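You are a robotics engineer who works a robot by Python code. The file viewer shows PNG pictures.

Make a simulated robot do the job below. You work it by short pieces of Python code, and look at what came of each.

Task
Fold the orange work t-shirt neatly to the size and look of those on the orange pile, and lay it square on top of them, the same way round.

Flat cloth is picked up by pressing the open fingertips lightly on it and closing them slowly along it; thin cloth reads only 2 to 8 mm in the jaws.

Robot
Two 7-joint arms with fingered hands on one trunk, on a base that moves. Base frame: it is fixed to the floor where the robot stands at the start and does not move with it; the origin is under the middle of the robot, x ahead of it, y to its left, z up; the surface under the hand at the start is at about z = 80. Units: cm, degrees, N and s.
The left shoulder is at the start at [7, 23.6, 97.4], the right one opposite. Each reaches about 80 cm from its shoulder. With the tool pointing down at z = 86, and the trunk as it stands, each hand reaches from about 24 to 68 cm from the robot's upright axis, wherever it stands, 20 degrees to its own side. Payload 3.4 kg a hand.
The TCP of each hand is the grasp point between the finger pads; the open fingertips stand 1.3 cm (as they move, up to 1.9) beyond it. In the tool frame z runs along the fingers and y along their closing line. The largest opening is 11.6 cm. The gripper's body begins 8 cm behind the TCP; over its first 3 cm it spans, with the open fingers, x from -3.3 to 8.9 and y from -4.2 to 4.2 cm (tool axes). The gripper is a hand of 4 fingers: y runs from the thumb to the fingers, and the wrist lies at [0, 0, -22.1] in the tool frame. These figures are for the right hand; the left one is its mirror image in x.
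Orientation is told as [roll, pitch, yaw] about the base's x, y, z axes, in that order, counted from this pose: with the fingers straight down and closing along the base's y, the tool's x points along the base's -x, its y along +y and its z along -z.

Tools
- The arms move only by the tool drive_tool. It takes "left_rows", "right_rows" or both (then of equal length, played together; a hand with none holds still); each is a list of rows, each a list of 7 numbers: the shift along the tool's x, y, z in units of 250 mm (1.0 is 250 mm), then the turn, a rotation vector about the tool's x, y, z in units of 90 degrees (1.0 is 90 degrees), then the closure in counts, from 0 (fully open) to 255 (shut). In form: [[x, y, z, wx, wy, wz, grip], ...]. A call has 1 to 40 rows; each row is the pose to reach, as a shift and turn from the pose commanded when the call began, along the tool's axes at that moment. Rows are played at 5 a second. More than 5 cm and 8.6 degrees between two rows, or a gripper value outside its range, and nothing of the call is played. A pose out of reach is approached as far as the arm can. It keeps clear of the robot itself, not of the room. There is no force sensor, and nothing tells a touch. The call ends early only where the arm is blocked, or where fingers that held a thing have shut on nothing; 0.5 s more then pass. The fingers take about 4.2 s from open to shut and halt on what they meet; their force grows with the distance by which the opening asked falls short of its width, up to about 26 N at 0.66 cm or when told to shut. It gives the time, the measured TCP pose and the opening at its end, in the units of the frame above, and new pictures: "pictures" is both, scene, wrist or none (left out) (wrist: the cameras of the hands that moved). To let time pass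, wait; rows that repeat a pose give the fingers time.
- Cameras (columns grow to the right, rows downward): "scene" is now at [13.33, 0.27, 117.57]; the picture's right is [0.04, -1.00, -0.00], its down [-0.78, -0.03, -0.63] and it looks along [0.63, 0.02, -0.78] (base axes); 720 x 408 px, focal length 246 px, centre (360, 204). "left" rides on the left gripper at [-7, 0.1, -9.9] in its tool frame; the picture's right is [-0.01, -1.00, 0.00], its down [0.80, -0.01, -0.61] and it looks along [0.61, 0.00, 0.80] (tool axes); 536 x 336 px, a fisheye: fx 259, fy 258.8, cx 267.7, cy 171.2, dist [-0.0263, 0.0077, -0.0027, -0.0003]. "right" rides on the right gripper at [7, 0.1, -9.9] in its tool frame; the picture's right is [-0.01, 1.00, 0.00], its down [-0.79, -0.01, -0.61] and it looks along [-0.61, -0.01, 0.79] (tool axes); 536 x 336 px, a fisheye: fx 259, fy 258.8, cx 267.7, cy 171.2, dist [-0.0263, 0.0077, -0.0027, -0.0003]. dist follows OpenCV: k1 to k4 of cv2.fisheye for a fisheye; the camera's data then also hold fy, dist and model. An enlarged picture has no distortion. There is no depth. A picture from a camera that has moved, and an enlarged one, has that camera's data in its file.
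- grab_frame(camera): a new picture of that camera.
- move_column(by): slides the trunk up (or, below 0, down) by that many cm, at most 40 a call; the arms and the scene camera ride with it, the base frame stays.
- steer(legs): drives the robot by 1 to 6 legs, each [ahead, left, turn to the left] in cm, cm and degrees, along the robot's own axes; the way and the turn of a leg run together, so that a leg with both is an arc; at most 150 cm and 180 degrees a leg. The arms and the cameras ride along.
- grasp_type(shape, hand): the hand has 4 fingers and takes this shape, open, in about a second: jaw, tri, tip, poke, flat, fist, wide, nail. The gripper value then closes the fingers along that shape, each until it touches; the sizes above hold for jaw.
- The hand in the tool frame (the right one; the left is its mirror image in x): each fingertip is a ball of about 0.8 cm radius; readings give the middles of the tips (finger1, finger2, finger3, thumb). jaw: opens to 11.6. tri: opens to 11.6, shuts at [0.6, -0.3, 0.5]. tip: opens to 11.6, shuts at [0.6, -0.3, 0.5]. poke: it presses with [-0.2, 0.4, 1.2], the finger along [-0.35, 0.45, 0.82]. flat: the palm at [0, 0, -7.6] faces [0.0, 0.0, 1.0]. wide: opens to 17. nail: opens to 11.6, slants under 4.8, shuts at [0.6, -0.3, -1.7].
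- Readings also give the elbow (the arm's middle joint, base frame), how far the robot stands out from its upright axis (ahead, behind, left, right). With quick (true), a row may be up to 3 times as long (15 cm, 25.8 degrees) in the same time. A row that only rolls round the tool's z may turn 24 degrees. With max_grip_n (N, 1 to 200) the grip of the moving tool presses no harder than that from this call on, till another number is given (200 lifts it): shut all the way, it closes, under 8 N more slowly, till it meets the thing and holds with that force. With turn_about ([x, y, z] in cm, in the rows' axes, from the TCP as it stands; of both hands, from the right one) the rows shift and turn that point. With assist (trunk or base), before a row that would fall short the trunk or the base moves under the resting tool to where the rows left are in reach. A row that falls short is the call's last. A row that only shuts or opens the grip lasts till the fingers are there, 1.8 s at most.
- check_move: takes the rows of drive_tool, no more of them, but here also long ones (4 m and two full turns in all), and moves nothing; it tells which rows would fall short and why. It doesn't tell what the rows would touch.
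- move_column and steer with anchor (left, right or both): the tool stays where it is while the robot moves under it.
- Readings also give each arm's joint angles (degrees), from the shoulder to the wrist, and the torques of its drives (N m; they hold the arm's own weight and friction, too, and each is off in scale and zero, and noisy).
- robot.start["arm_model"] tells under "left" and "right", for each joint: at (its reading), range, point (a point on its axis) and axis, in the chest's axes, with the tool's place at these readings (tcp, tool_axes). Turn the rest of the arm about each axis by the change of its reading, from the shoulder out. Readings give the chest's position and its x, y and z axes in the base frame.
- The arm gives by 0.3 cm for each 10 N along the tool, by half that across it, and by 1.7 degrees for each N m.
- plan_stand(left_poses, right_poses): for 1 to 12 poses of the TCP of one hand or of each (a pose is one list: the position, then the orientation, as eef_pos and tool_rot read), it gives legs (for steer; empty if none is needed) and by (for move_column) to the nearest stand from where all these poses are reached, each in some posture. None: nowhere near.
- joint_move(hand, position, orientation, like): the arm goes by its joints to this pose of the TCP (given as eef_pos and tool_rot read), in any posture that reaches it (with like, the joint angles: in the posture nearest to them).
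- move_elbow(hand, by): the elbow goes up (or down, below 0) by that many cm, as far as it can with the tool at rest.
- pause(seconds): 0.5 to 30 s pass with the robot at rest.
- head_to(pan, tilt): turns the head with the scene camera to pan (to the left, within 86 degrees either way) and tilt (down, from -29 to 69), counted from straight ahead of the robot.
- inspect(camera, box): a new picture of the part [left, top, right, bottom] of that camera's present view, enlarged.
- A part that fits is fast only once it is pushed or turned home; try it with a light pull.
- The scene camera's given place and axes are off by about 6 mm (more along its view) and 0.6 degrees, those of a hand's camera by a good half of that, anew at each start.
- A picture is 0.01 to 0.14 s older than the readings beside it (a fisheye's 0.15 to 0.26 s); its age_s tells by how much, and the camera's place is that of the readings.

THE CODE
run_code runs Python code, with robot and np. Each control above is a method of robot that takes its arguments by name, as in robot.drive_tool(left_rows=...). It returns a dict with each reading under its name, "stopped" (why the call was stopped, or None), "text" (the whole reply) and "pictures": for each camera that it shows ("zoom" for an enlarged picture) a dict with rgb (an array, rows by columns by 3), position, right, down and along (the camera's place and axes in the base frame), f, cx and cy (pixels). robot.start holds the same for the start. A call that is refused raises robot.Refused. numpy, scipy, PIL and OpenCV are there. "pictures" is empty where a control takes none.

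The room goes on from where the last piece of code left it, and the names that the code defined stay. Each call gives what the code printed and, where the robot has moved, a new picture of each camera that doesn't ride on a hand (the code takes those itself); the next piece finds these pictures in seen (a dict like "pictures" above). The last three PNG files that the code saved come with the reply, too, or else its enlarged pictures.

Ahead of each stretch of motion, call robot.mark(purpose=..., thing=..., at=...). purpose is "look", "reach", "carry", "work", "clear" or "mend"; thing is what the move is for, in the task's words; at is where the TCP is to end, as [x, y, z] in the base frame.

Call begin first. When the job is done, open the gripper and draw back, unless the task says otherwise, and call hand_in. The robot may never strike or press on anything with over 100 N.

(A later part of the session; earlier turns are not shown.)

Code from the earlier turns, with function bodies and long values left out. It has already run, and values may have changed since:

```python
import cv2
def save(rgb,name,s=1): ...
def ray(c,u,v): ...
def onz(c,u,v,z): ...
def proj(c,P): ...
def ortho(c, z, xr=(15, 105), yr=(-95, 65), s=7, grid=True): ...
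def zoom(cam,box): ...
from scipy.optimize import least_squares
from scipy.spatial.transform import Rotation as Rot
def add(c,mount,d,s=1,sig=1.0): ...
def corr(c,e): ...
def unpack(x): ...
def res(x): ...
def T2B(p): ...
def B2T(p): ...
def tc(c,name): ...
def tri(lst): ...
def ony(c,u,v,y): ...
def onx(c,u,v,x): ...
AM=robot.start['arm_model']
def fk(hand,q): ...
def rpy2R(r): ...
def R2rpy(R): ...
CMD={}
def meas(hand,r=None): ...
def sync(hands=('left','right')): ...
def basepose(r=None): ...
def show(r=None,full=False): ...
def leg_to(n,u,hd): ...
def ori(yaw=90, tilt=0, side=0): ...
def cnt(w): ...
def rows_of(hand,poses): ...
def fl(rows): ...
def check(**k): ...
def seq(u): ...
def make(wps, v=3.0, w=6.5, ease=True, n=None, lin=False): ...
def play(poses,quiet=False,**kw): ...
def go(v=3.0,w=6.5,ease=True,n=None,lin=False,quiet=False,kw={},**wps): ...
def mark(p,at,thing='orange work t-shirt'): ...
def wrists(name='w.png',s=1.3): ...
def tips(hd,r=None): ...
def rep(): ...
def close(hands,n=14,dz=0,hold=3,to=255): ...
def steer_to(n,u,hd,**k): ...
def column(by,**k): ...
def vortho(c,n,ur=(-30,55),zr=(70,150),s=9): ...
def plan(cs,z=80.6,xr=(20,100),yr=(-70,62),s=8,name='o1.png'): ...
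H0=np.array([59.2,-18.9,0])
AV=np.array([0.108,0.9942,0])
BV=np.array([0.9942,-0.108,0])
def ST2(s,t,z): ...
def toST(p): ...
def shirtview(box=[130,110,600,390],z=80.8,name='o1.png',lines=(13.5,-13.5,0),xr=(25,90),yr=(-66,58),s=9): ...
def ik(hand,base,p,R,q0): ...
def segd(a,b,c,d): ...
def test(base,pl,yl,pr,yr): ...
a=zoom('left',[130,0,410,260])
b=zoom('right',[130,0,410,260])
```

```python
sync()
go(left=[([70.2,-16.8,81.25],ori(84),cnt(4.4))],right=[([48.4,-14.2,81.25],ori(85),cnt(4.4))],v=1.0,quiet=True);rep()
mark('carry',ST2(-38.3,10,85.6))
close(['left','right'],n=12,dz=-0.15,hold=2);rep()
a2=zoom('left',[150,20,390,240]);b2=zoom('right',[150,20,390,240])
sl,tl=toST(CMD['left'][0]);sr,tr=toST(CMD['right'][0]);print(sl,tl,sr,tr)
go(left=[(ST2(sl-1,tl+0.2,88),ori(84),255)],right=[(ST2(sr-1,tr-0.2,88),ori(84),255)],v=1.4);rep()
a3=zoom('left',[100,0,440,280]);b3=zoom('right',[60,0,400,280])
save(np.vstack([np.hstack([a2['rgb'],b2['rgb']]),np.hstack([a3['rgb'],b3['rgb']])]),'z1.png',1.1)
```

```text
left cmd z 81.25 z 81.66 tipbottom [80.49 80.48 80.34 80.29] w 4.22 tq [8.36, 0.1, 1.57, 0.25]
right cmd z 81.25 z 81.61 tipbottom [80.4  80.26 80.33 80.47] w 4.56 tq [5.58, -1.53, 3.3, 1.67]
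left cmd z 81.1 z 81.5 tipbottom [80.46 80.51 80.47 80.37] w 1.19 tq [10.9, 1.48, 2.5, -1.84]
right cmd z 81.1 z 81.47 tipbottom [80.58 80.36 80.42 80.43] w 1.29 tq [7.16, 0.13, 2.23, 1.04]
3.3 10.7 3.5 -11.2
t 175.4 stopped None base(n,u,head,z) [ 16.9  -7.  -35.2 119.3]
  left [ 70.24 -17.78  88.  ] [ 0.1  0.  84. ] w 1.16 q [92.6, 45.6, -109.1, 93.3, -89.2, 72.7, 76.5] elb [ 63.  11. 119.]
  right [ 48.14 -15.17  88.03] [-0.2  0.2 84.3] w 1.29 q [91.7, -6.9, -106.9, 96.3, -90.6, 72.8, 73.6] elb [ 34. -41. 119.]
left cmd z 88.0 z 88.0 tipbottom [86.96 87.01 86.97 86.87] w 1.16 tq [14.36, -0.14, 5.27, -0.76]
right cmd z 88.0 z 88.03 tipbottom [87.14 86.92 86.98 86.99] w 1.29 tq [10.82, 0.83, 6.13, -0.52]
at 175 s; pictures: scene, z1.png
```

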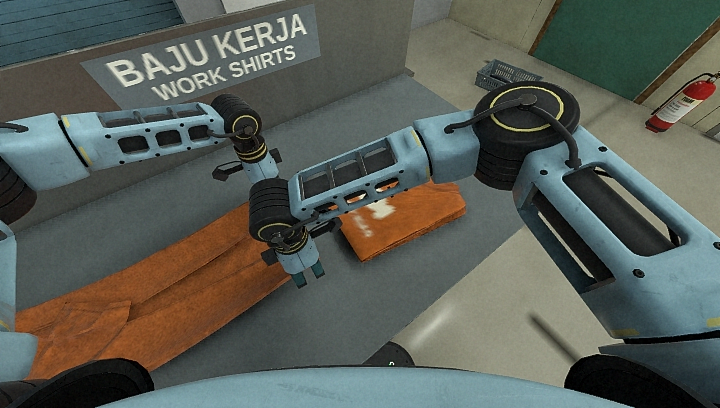

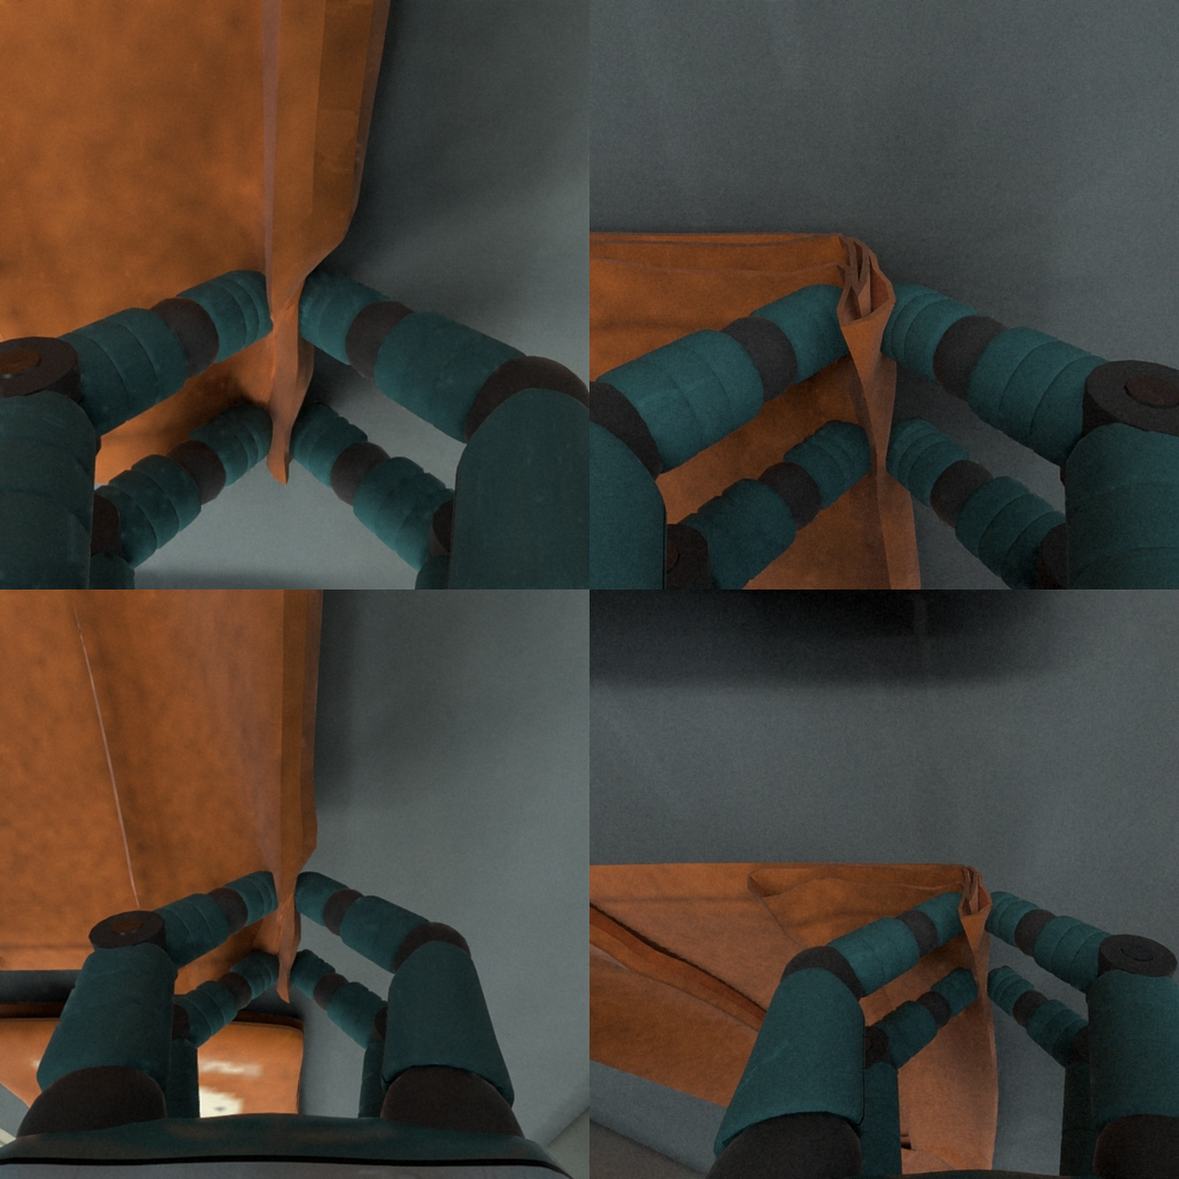

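```python
go(left=[(ST2(-1.5,10.8,92),ori(84),255),(ST2(-6,10.7,94),ori(84),255)],right=[(ST2(-1.3,-11.5,92),ori(84),255),(ST2(-5.8,-11.6,94),ori(84),255)],v=1.6)
b=basepose();d=-25*AV-0.6*BV
S9=steer_to(b[0]+d[0],b[1]+d[1],b[2])
print(toST(CMD['left'][0]),toST(CMD['right'][0]))
a3=zoom('left',[60,0,480,300]);b3=zoom('right',[40,0,460,300])
save(np.hstack([a3['rgb'],b3['rgb']]),'z1.png',1.3)
l,r=wrists()
```

```text
t 178.2 stopped None base(n,u,head,z) [ 16.9  -7.  -35.2 119.3]
  left [ 69.16 -26.06  94.03] [ 0.1  0.  84.1] w 1.16 q [95.7, 30.9, -103.5, 80.9, -83.4, 80.3, 78.1] elb [ 63.   4. 121.]
  right [ 47.01 -23.47  94.04] [-0.2  0.2 84.3] w 1.29 q [98.5, 10.6, -102.3, 108.0, -85.6, 77.3, 66.6] elb [ 30. -48. 123.]
t 180.5 stopped None base(n,u,head,z) [ 13.6 -32.  -35.2 119.3]
  left [ 65.9  -50.99  94.  ] [ 0.1 -0.1 84. ] w 1.16 q [95.7, 30.9, -103.5, 80.8, -83.4, 80.3, 78.0] elb [ 60. -21. 121.]
  right [ 43.75 -48.41  94.01] [-0.2  0.1 84.3] w 1.29 q [98.5, 10.6, -102.3, 107.9, -85.6, 77.3, 66.6] elb [ 26. -73. 123.]
[-31.2  10.1] [-31.  -12.2]
at 181 s; pictures: scene, z1.png, w.png
```

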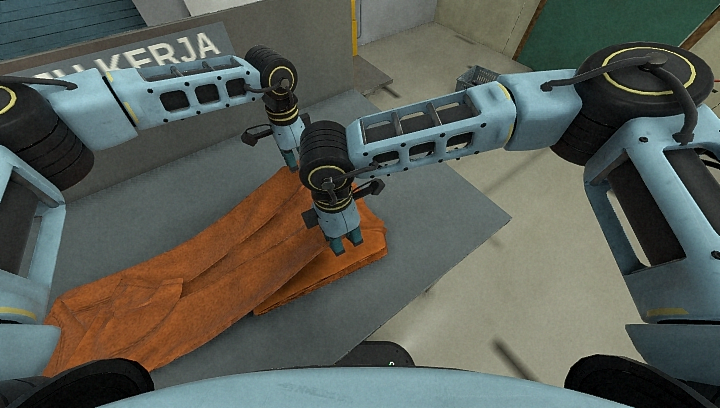

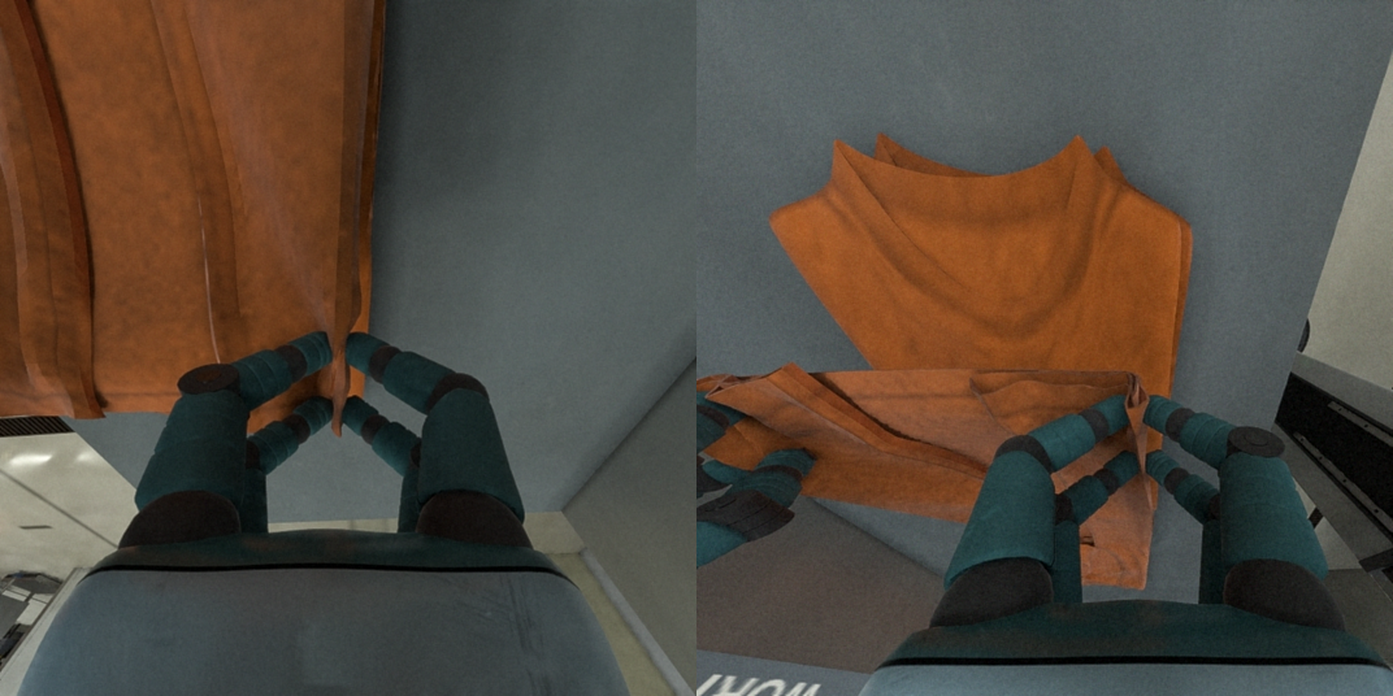

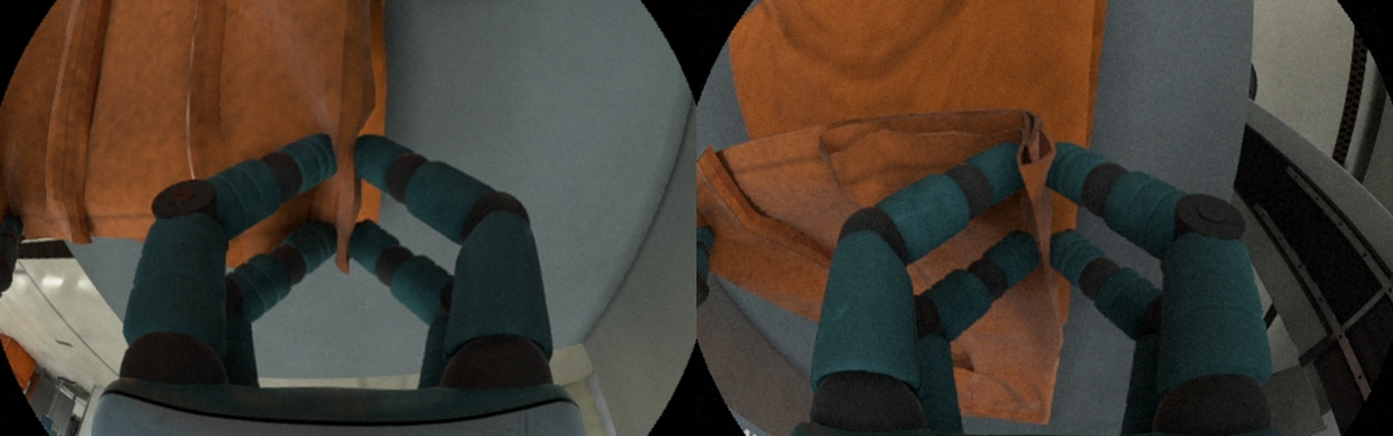

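```python
def stview(cs,z,sr=(-50,35),tr=(-22,22),s=12,marks=True):
    # picture in shirt axes: up=+t, right=-s
    ims=[]
    for c in cs:
        ts=tr[1]-np.arange(int((tr[1]-tr[0])*s))/s;ss=sr[1]-np.arange(int((sr[1]-sr[0])*s))/s
        Tt,Ss=np.meshgrid(ts,ss,indexing='ij')
        Pw=H0+Ss[...,None]*AV+Tt[...,None]*BV+np.array([0,0,z])
        u,v=proj(c,Pw)
        im=cv2.remap(np.ascontiguousarray(c['rgb']).astype(np.uint8),u.astype(np.float32),v.astype(np.float32),cv2.INTER_CUBIC)
        f=lambda a,b:(int((sr[1]-a)*s),int((tr[1]-b)*s))
        ov=im.copy()
        for a in range(int(np.ceil(sr[0]/5))*5,sr[1]+1,5):
            cv2.line(ov,f(a,tr[0]),f(a,tr[1]),(255,255,255),1)
        for b in range(int(np.ceil(tr[0]/5))*5,tr[1]+1,5):
            cv2.line(ov,f(sr[0],b),f(sr[1],b),(255,255,255),1)
        im=cv2.addWeighted(ov,.18,im,.82,0)
        for a in range(int(np.ceil(sr[0]/5))*5,sr[1]+1,5): cv2.putText(im,str(a),(f(a,0)[0]+2,12),0,0.4,(255,255,0),1)
        for b in range(int(np.ceil(tr[0]/5))*5,tr[1]+1,5): cv2.putText(im,str(b),(2,f(0,b)[1]-2),0,0.4,(255,255,0),1)
        if marks:
            cs_=[toST(p) for p in [(44,-26.5),(70.3,-29.5),(67.3,-61.3),(40,-58.3)]]
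            for i in range(4):
                for k in np.arange(0,1,.06):
                    p=cs_[i]+(cs_[(i+1)%4]-cs_[i])*k; cv2.circle(im,f(*p),1,(0,255,255),-1)
        ims.append(im)
    return ims
im0=stview([tc(b3,'right')],83.7,sr=(-50,-5),s=13)[0]
go(left=[(ST2(-35.5,10.0,89.5),ori(84),255),(ST2(-37.5,10.0,86.8),ori(84),255)],right=[(ST2(-35.3,-12.2,89.5),ori(84),255),(ST2(-37.3,-12.2,86.8),ori(84),255)],v=1.3)
a3=zoom('left',[60,0,480,300]);b3=zoom('right',[40,0,460,300])
save(np.hstack([a3['rgb'],b3['rgb']]),'z1.png',1.3)
zs=zoom('scene',[40,140,420,380]);save(zs['rgb'],'z2.png',1.5)
save(np.vstack([np.hstack([im0,stview([tc(b3,'right')],84,sr=(-50,-5),s=13)[0]]),stview([tc(zs,'scene')],84,sr=(-50,40),s=13)[0]]),'o1.png')
```

```text
t 183.6 stopped None base(n,u,head,z) [ 13.6 -31.9 -35.1 119.3]
  left [ 65.07 -57.16  86.78] [ 0.1 -0.1 84.1] w 1.16 q [86.4, 14.8, -104.6, 60.4, -85.4, 74.8, 74.7] elb [ 57. -29. 117.]
  right [ 43.05 -54.6   86.81] [ 0.   0.  83.9] w 1.29 q [92.5, 19.2, -110.6, 107.9, -94.2, 70.4, 60.0] elb [ 24. -76. 119.]
at 184 s; pictures: scene, z1.png, z2.png, o1.png
```

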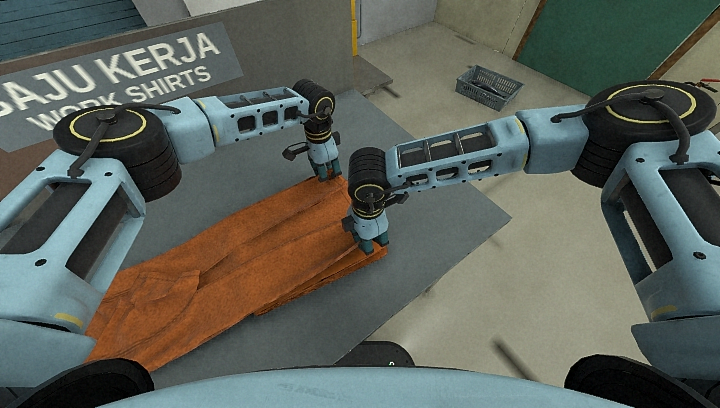

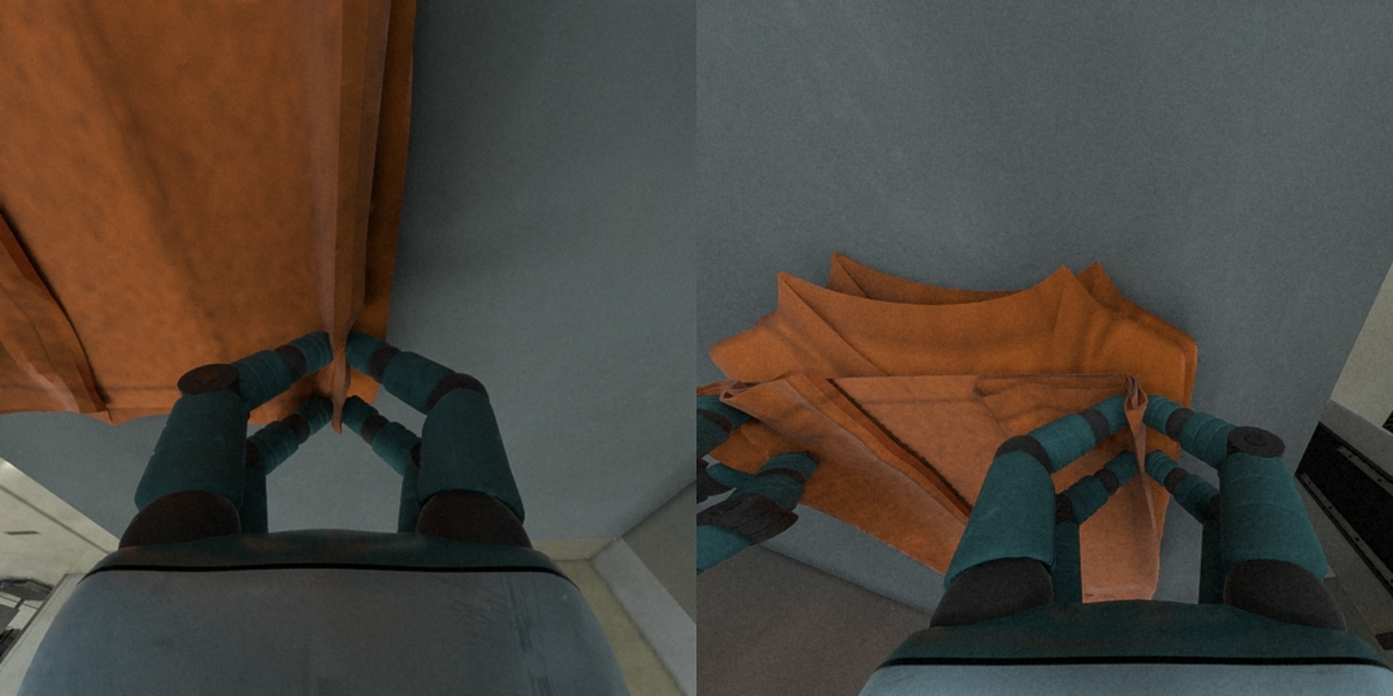

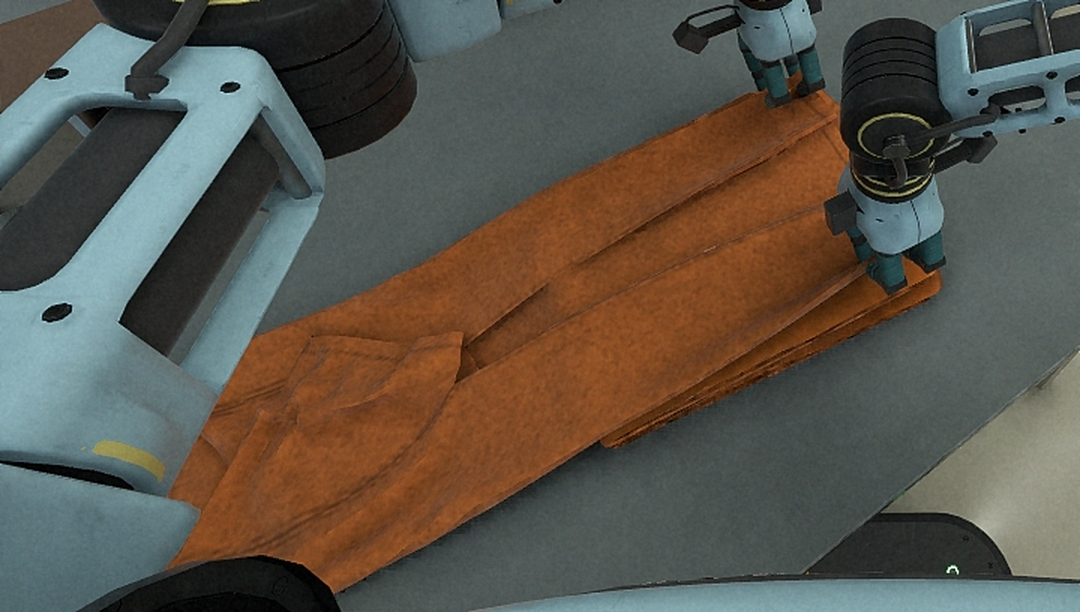

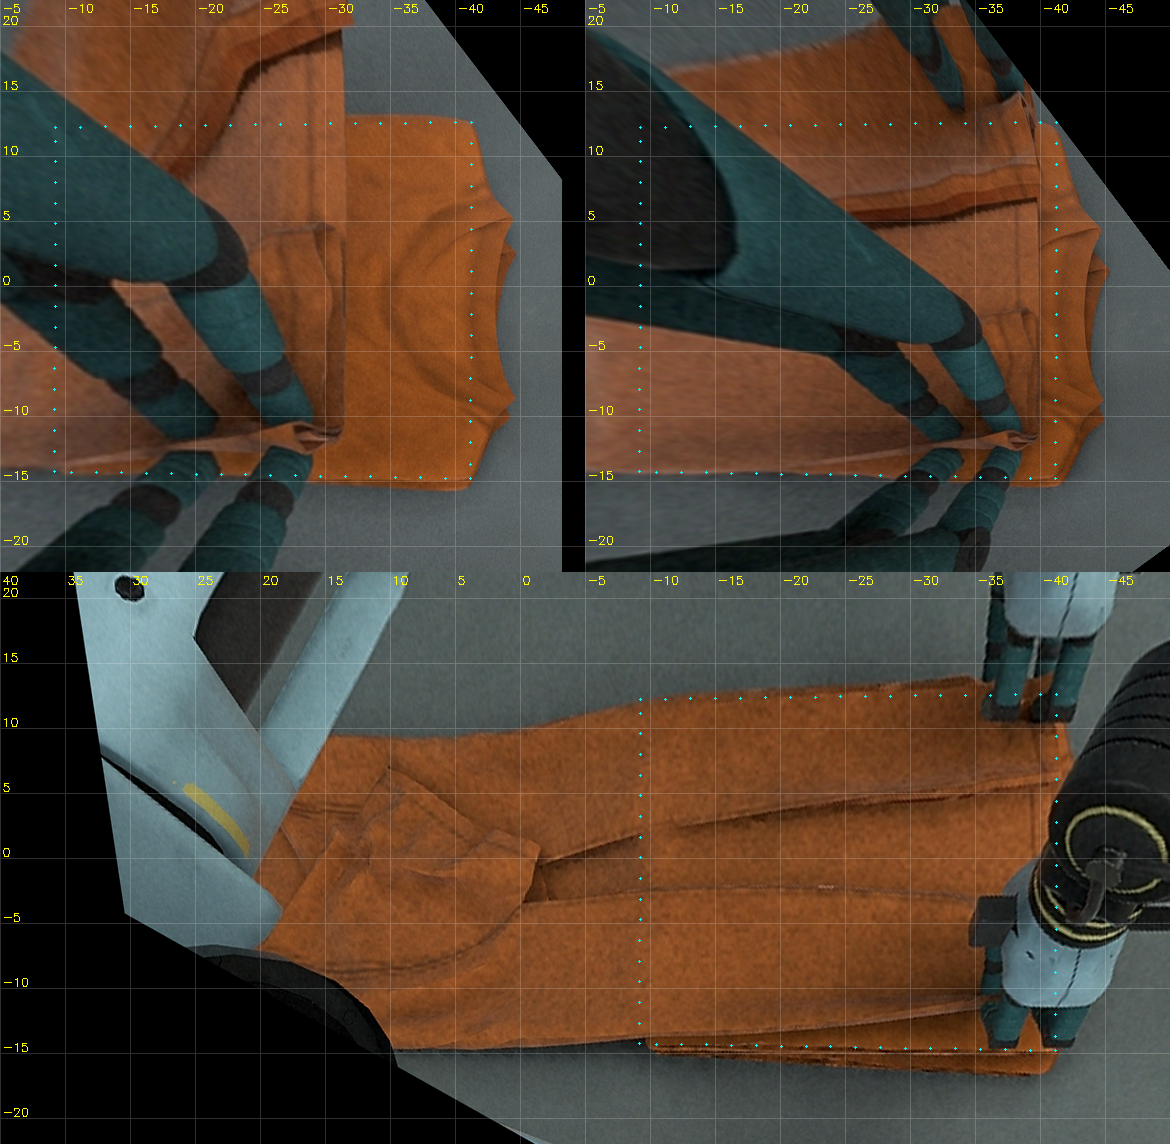

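```python
go(left=[(ST2(-38.0,10.1,85.8),ori(84),255)],right=[(ST2(-37.8,-12.3,85.8),ori(84),255)],v=0.8,quiet=True)
mark('clear',ST2(-30,10,95))
pl=CMD['left'][0];pr=CMD['right'][0]
go(left=[(pl+BV*1.0+[0,0,.2],ori(84),cnt(2.0)),(pl+BV*3.0+[0,0,.6],ori(84),cnt(3.0)),(pl+BV*3.2+AV*1+[0,0,5],ori(80),cnt(3.8)),(ST2(-26,11,94),ori(40),cnt(4.4)),(ST2(-16,9.5,94),ori(-6),cnt(4.6))],
   right=[(pr-BV*1.0+[0,0,.2],ori(84),cnt(2.0)),(pr-BV*3.0+[0,0,.6],ori(84),cnt(3.0)),(pr-BV*3.2+AV*1+[0,0,5],ori(80),cnt(3.8)),(ST2(-26,-13,94),ori(40),cnt(4.4)),(ST2(-16,-11,94),ori(0),cnt(4.6))],v=1.7,w=7.5)
a3=zoom('left',[60,0,480,300]);b3=zoom('right',[40,0,460,300])
save(np.hstack([a3['rgb'],b3['rgb']]),'z1.png',1.3)
zs=zoom('scene',[180,140,420,340]);save(zs['rgb'],'z2.png',1.5)
save(np.hstack(stview([tc(a3,'left'),tc(b3,'right')],84.6,sr=(-50,5),s=12)),'o1.png')
```

```text
t 190.2 stopped None base(n,u,head,z) [ 13.7 -31.8 -35.1 119.2]
  left [ 66.92 -35.68  93.96] [-0.2  0.4 -6.1] w 4.49 q [97.2, 61.9, -103.8, 106.5, -88.6, 81.8, -16.9] elb [ 58.  -7. 120.]
  right [ 46.56 -33.55  93.95] [-0.2  0.  -0.1] w 4.45 q [97.9, -18.9, -100.3, 85.7, -81.7, 78.0, 158.0] elb [ 32. -60. 122.]
at 190 s; pictures: scene, z1.png, z2.png, o1.png
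```

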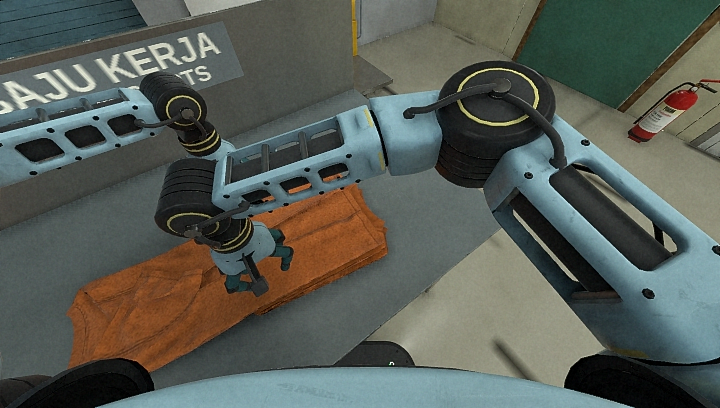

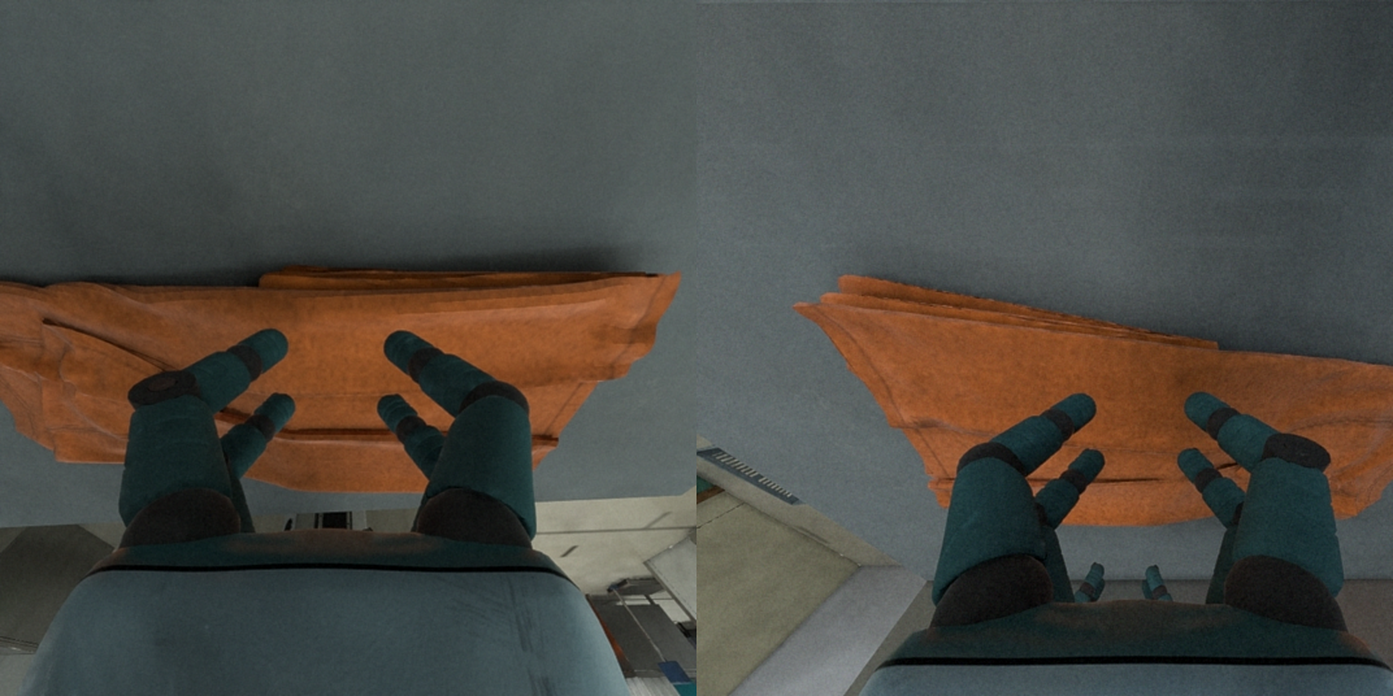

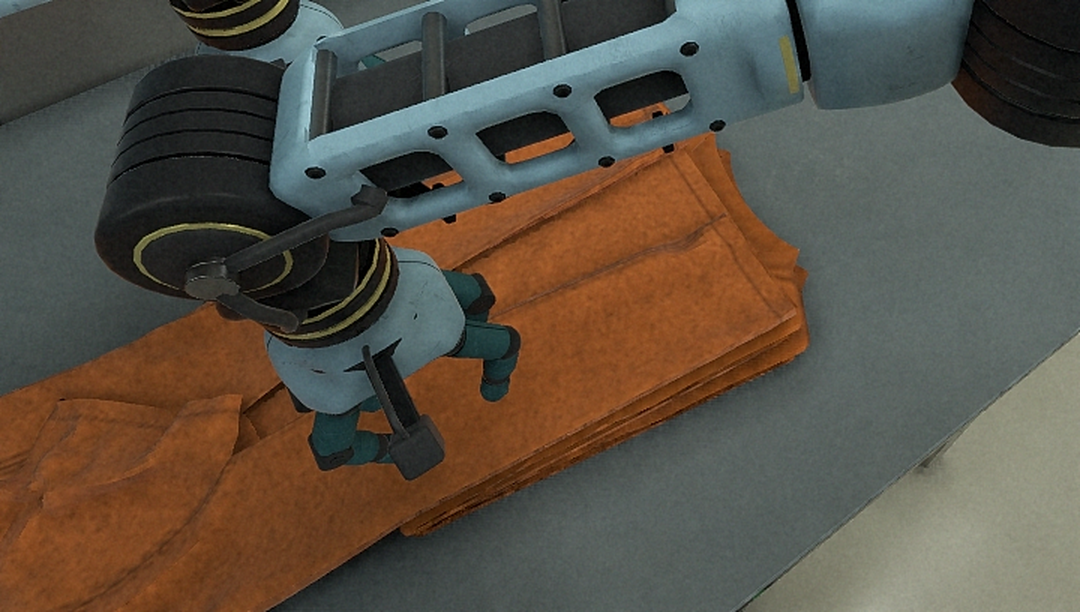

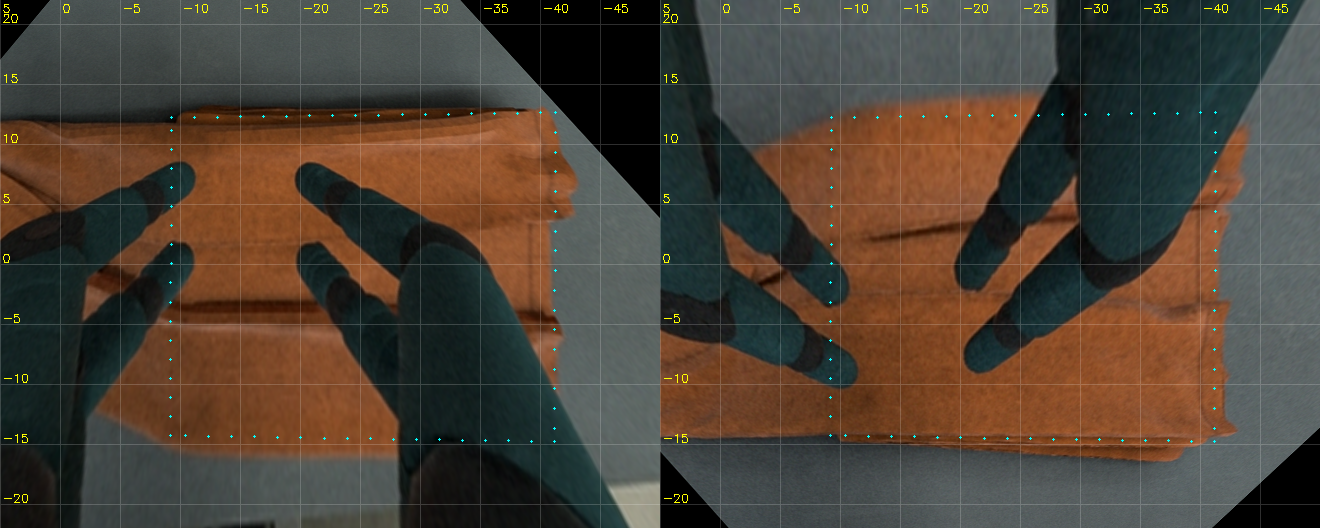

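```python
mark('reach',ST2(23,9,81.4))
S10=steer_to(18.3,5,-35)
print(toST(CMD['left'][0]),toST(CMD['right'][0]))
a3=zoom('left',[60,0,480,300]);b3=zoom('right',[40,0,460,300])
save(np.hstack([a3['rgb'],b3['rgb']]),'z1.png',1.3)
save(np.hstack(stview([tc(a3,'left'),tc(b3,'right')],80.9,sr=(0,40),s=15)),'o1.png')
```

```text
t 193.0 stopped None base(n,u,head,z) [ 18.3   5.2 -35.3 119.2]
  left [71.54  1.08 93.98] [-0.2  0.  -6.3] w 4.49 q [97.2, 62.0, -103.8, 106.8, -89.0, 81.7, -16.6] elb [ 63.  30. 120.]
  right [51.18  3.38 93.97] [-0.1  0.1 -0.3] w 4.45 q [97.8, -18.9, -100.2, 85.7, -81.6, 78.0, 158.1] elb [ 37. -23. 122.]
[21.2 10.1] [ 21.3 -10.4]
at 193 s; pictures: scene, z1.png, o1.png
```

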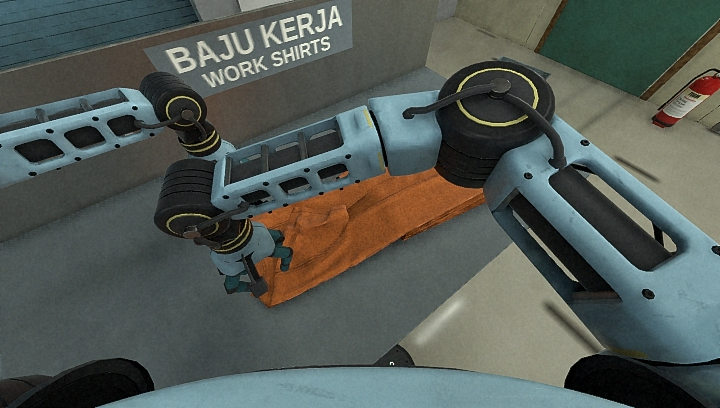

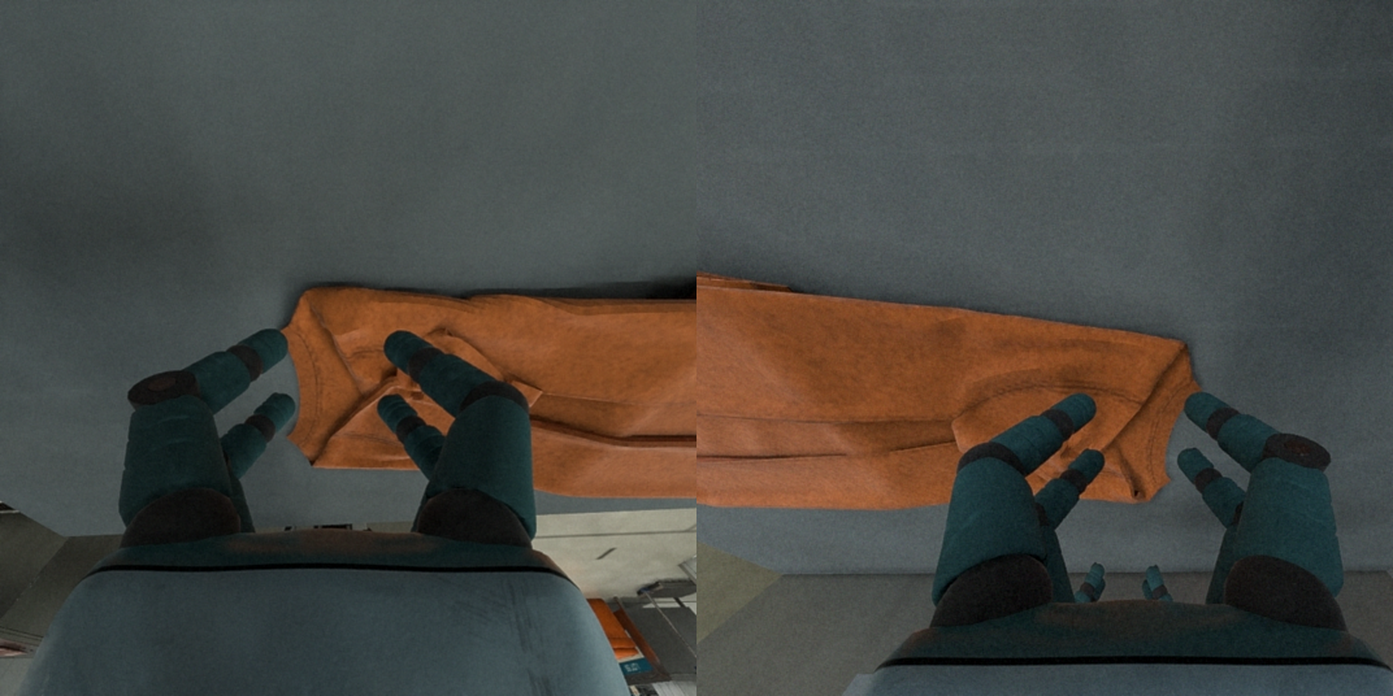

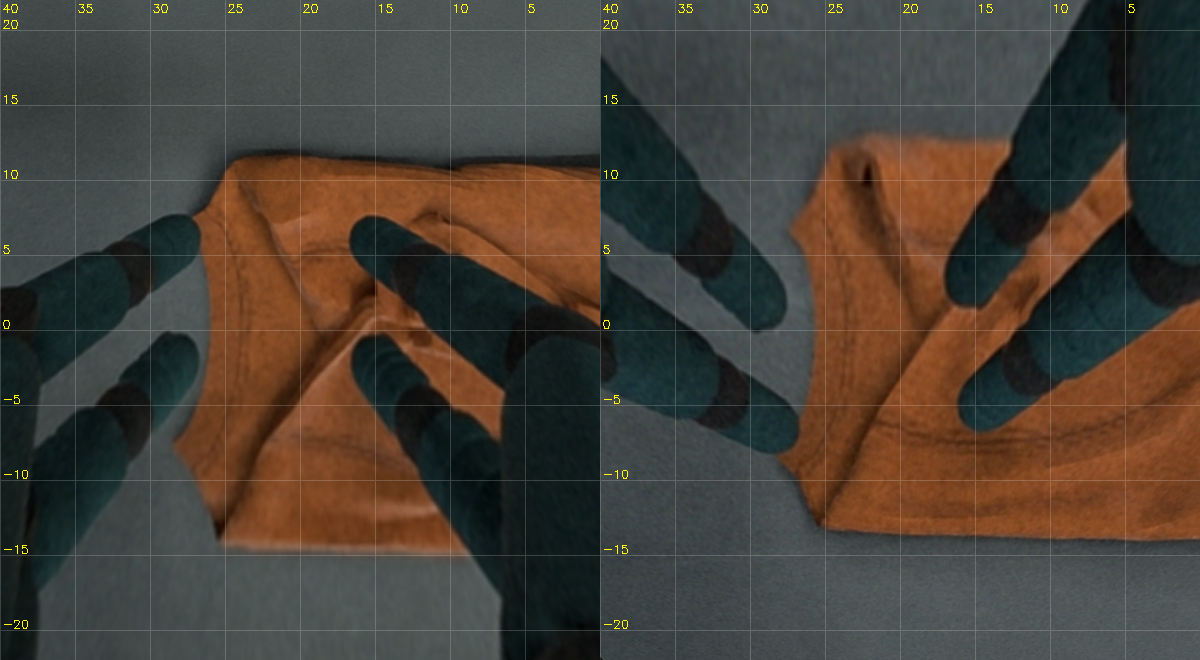

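```python
wl=[(ST2(24.7,8.6,84),ori(-9),cnt(5.2))];wr=[(ST2(25.6,-10.4,84),ori(-3),cnt(5.2))]
c=check(left=wl+[(ST2(24.7,8.6,81.2),ori(-9),255),(ST2(12,8.6,87.5),ori(-7),255),(ST2(3,8.6,89.5),ori(-6),255)],right=wr+[(ST2(25.6,-10.4,81.2),ori(-3),255),(ST2(12,-10.4,87.5),ori(-5),255),(ST2(3,-10.4,89.5),ori(-6),255)])
if c['text'].startswith('every'):
    go(left=wl,right=wr,v=2)
    a=zoom('left',[130,0,410,260]);b=zoom('right',[130,0,410,260])
    save(np.hstack([a['rgb'],b['rgb']]),'z1.png',1.2)
    save(np.hstack(stview([tc(a,'left'),tc(b,'right')],80.9,sr=(12,36),tr=(-18,16),s=22)),'o1.png')
    print([toST(p) for p in tips('left')],[toST(p) for p in tips('right')])
```

```text
right hand would fall short: row 1, 2 (row 1: the arm would meet the robot's body; short by 4.8 cm and 1.0 degrees; another posture of the arm reaches the last pose; with assist the robot looks for a place from which the rows are in reach)
left fingertips at the last pose, as now bent (base frame): [[64.6, -31.1, 89.0], [61.1, -29.6, 89.0], [58.9, -35.5, 89.0], [62.4, -36.6, 89.0]]
right fingertips at the last pose, as now bent (base frame): [[43.3, -23.0, 89.0], [46.8, -24.3, 89.0], [44.7, -30.1, 89.0], [41.2, -28.8, 89.0]]
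at 193 s; pictures: scene
```

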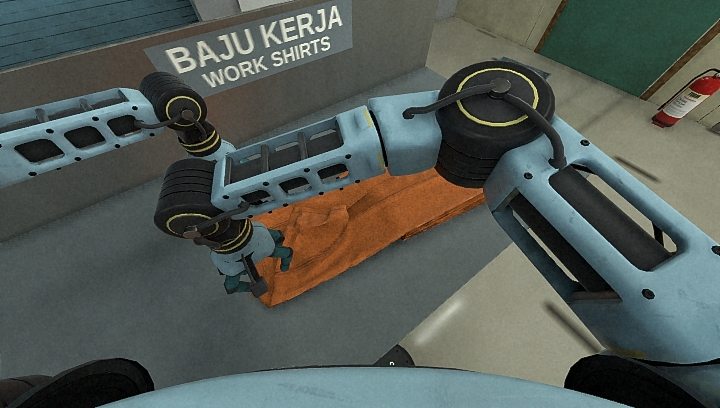

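```python
b=basepose()
S10=steer_to(b[0]+0.3,b[1]+6.3,b[2])
c=check(left=wl+[(ST2(24.7,8.6,81.2),ori(-9),255),(ST2(15,8.6,87.5),ori(-7),255),(ST2(6,8.6,89.5),ori(-6),255)],right=wr+[(ST2(25.6,-10.4,81.2),ori(-3),255),(ST2(15,-10.4,87.5),ori(-5),255),(ST2(6,-10.4,89.5),ori(-6),255)])
if c['text'].startswith('every'):
    go(left=wl,right=wr,v=2)
    a=zoom('left',[130,0,410,260]);b=zoom('right',[130,0,410,260])
    save(np.hstack([a['rgb'],b['rgb']]),'z1.png',1.2)
    save(np.hstack(stview([tc(a,'left'),tc(b,'right')],80.9,sr=(12,36),tr=(-18,16),s=22)),'o1.png')
    print([toST(p) for p in tips('left')],[toST(p) for p in tips('right')])
```

```text
t 194.8 stopped None base(n,u,head,z) [ 18.6  11.2 -35.3 119.2]
  left [71.78  7.12 93.98] [-0.1 -0.  -6.3] w 4.49 q [97.2, 61.9, -103.8, 106.8, -89.0, 81.7, -16.5] elb [ 63.  36. 120.]
  right [51.44  9.41 93.97] [ 0.   0.  -0.3] w 4.49 q [97.8, -18.8, -100.2, 85.8, -81.7, 77.9, 158.0] elb [ 37. -17. 122.]
every row is in reach
left fingertips at the last pose, as now bent (base frame): [[65.7, -28.1, 89.0], [62.2, -26.6, 89.0], [60.0, -32.5, 89.0], [63.5, -33.7, 89.0]]
right fingertips at the last pose, as now bent (base frame): [[44.4, -20.0, 89.0], [47.9, -21.3, 89.0], [45.8, -27.1, 89.0], [42.3, -25.8, 89.0]]
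t 196.7 stopped None base(n,u,head,z) [ 18.6  11.4 -35.3 119.3]
  left [70.46  4.84 84.04] [-0.1  0.2 -8.8] w 5.1 q [85.7, 53.9, -107.4, 100.8, -96.7, 70.0, -15.0] elb [ 64.  33. 117.]
  right [51.63  7.84 84.04] [-0.1 -0.2 -2.9] w 5.03 q [88.6, -19.5, -112.4, 82.2, -88.7, 68.0, 159.4] elb [ 37. -17. 118.]
[array([28. , 10.6]), array([28.2,  6.9]), array([21.6,  6.6]), array([21.5, 10.3])] [array([ 29. , -12.5]), array([29.1, -8.7]), array([22.6, -8.4]), array([ 22.4, -12.1])]
at 197 s; pictures: scene, z1.png, o1.png
```

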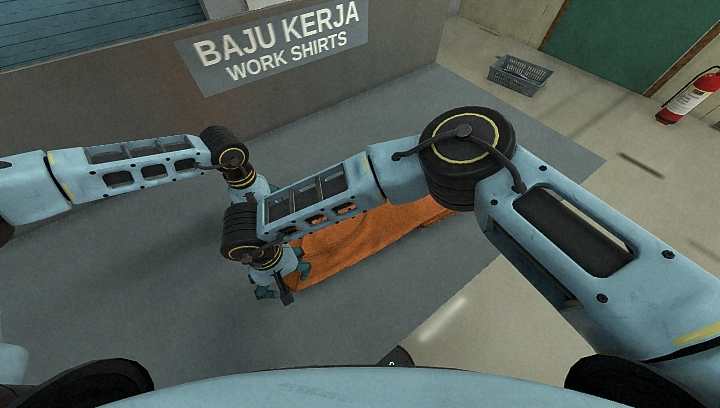

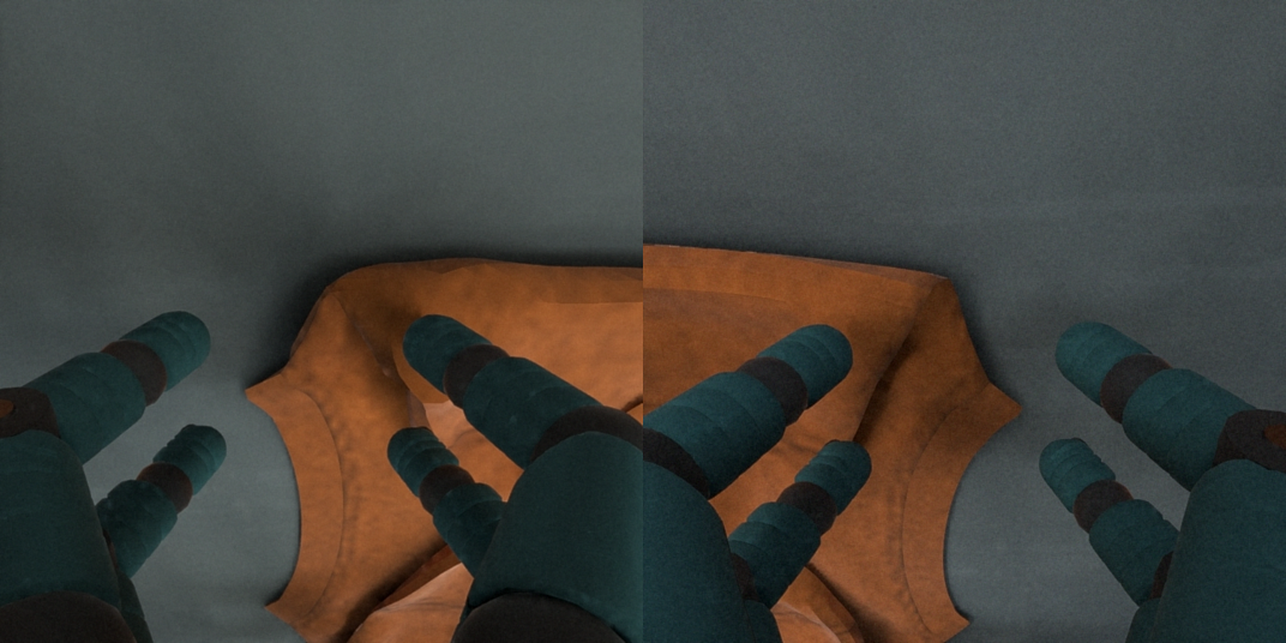

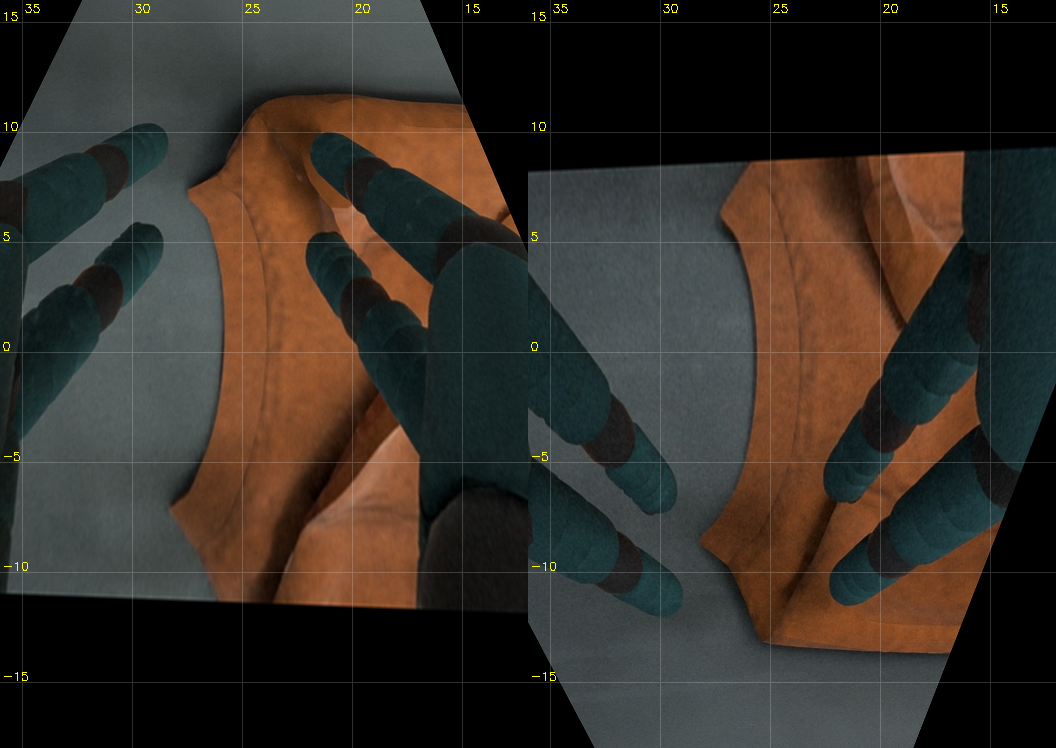

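```python
sync()
go(left=[(ST2(24.25,8.4,81.2),ori(-9),cnt(5.5))],right=[(ST2(25.1,-10.2,81.2),ori(-3),cnt(5.5))],v=1.0,quiet=True);rep()
mark('work',ST2(-40,8.4,87))
close(['left','right'],n=14,dz=-0.15,hold=2);rep()
a2=zoom('left',[150,20,390,240]);b2=zoom('right',[150,20,390,240])
go(left=[(ST2(22.5,8.5,85.2),ori(-8),255)],right=[(ST2(23.2,-10.4,85.2),ori(-4),255)],v=1.2);rep()
a3=zoom('left',[100,0,440,280]);b3=zoom('right',[100,0,440,280])
save(np.vstack([np.hstack([a2['rgb'],b2['rgb']]),np.hstack([a3['rgb'],b3['rgb']])]),'z1.png',1.1)
```

```text
left cmd z 81.2 z 81.6 tipbottom [80.42 80.39 80.41 80.42] w 5.27 tq [7.27, -0.26, 1.5, 1.6]
right cmd z 81.2 z 81.56 tipbottom [80.25 80.26 80.39 80.4 ] w 5.44 tq [6.91, -0.19, 2.06, -0.54]
left cmd z 81.05 z 81.38 tipbottom [80.58 80.44 80.46 80.49] w 1.63 tq [8.67, 2.25, 1.6, -0.28]
right cmd z 81.05 z 81.33 tipbottom [80.62 80.37 80.45 80.46] w 1.16 tq [7.73, -2.05, 4.69, 0.32]
STOPPED stopped in row 6 (right hand): the held thing left the tool; the commanded pose is now the measured one
clock: 207.5
left_eef_pos: [68.53, -14.8, 85.18]
left_tool_rot: [0.3, -0.4, -22.7]
left_grip_width: 1.53
left_shape: jaw
left_fingertips: [[-1.87, 0.57, 0.01], [1.97, 0.75, 0.12], [1.84, -0.74, 0.11], [-1.84, -0.98, 0.16]]
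left_joint angles: [87.7, 49.9, -107.8, 99.5, -95.5, 71.1, -12.3]
left_joint torques: [13.1, 0.65, 5.12, 0.03, -0.08, 0.08, -0.03]
left_elbow: [70.3, 14.0, 117.6]
right_eef_pos: [51.05, -7.59, 85.16]
right_tool_rot: [0.1, 0.1, -18.5]
right_grip_width: 0.0
right_shape: jaw
right_fingertips: [[1.89, 0.64, 0.53], [-1.89, 0.7, 0.64], [-1.82, -0.7, 0.57], [1.97, -0.81, 0.53]]
rig
t 207.5 stopped stopped in row 6 (right hand): the held thing left the tool; the commanded pose is now the measured one base(n,u,head,z) [ 18.6  11.3 -35.3 119.2]
  left [70.06  2.59 85.18] [ 0.3 -0.4 -8.4] w 1.53 q [87.7, 49.9, -107.8, 99.5, -95.5, 71.1, -12.3] elb [ 65.  31. 118.]
  right [51.34  5.25 85.16] [ 0.1  0.1 -4.2] w 0.0 q [86.2, -12.6, -108.1, 87.2, -93.0, 72.5, 159.7] elb [ 36. -20. 117.]
left cmd z 85.18 z 85.18 tipbottom [84.39 84.25 84.25 84.23] w 1.53 tq [13.1, 0.65, 5.12, 0.03]
right cmd z 85.16 z 85.16 tipbottom [83.83 83.72 83.79 83.83] w 0.0 tq [10.81, 0.23, 5.92, -0.02]
at 207 s; pictures: scene, z1.png
```

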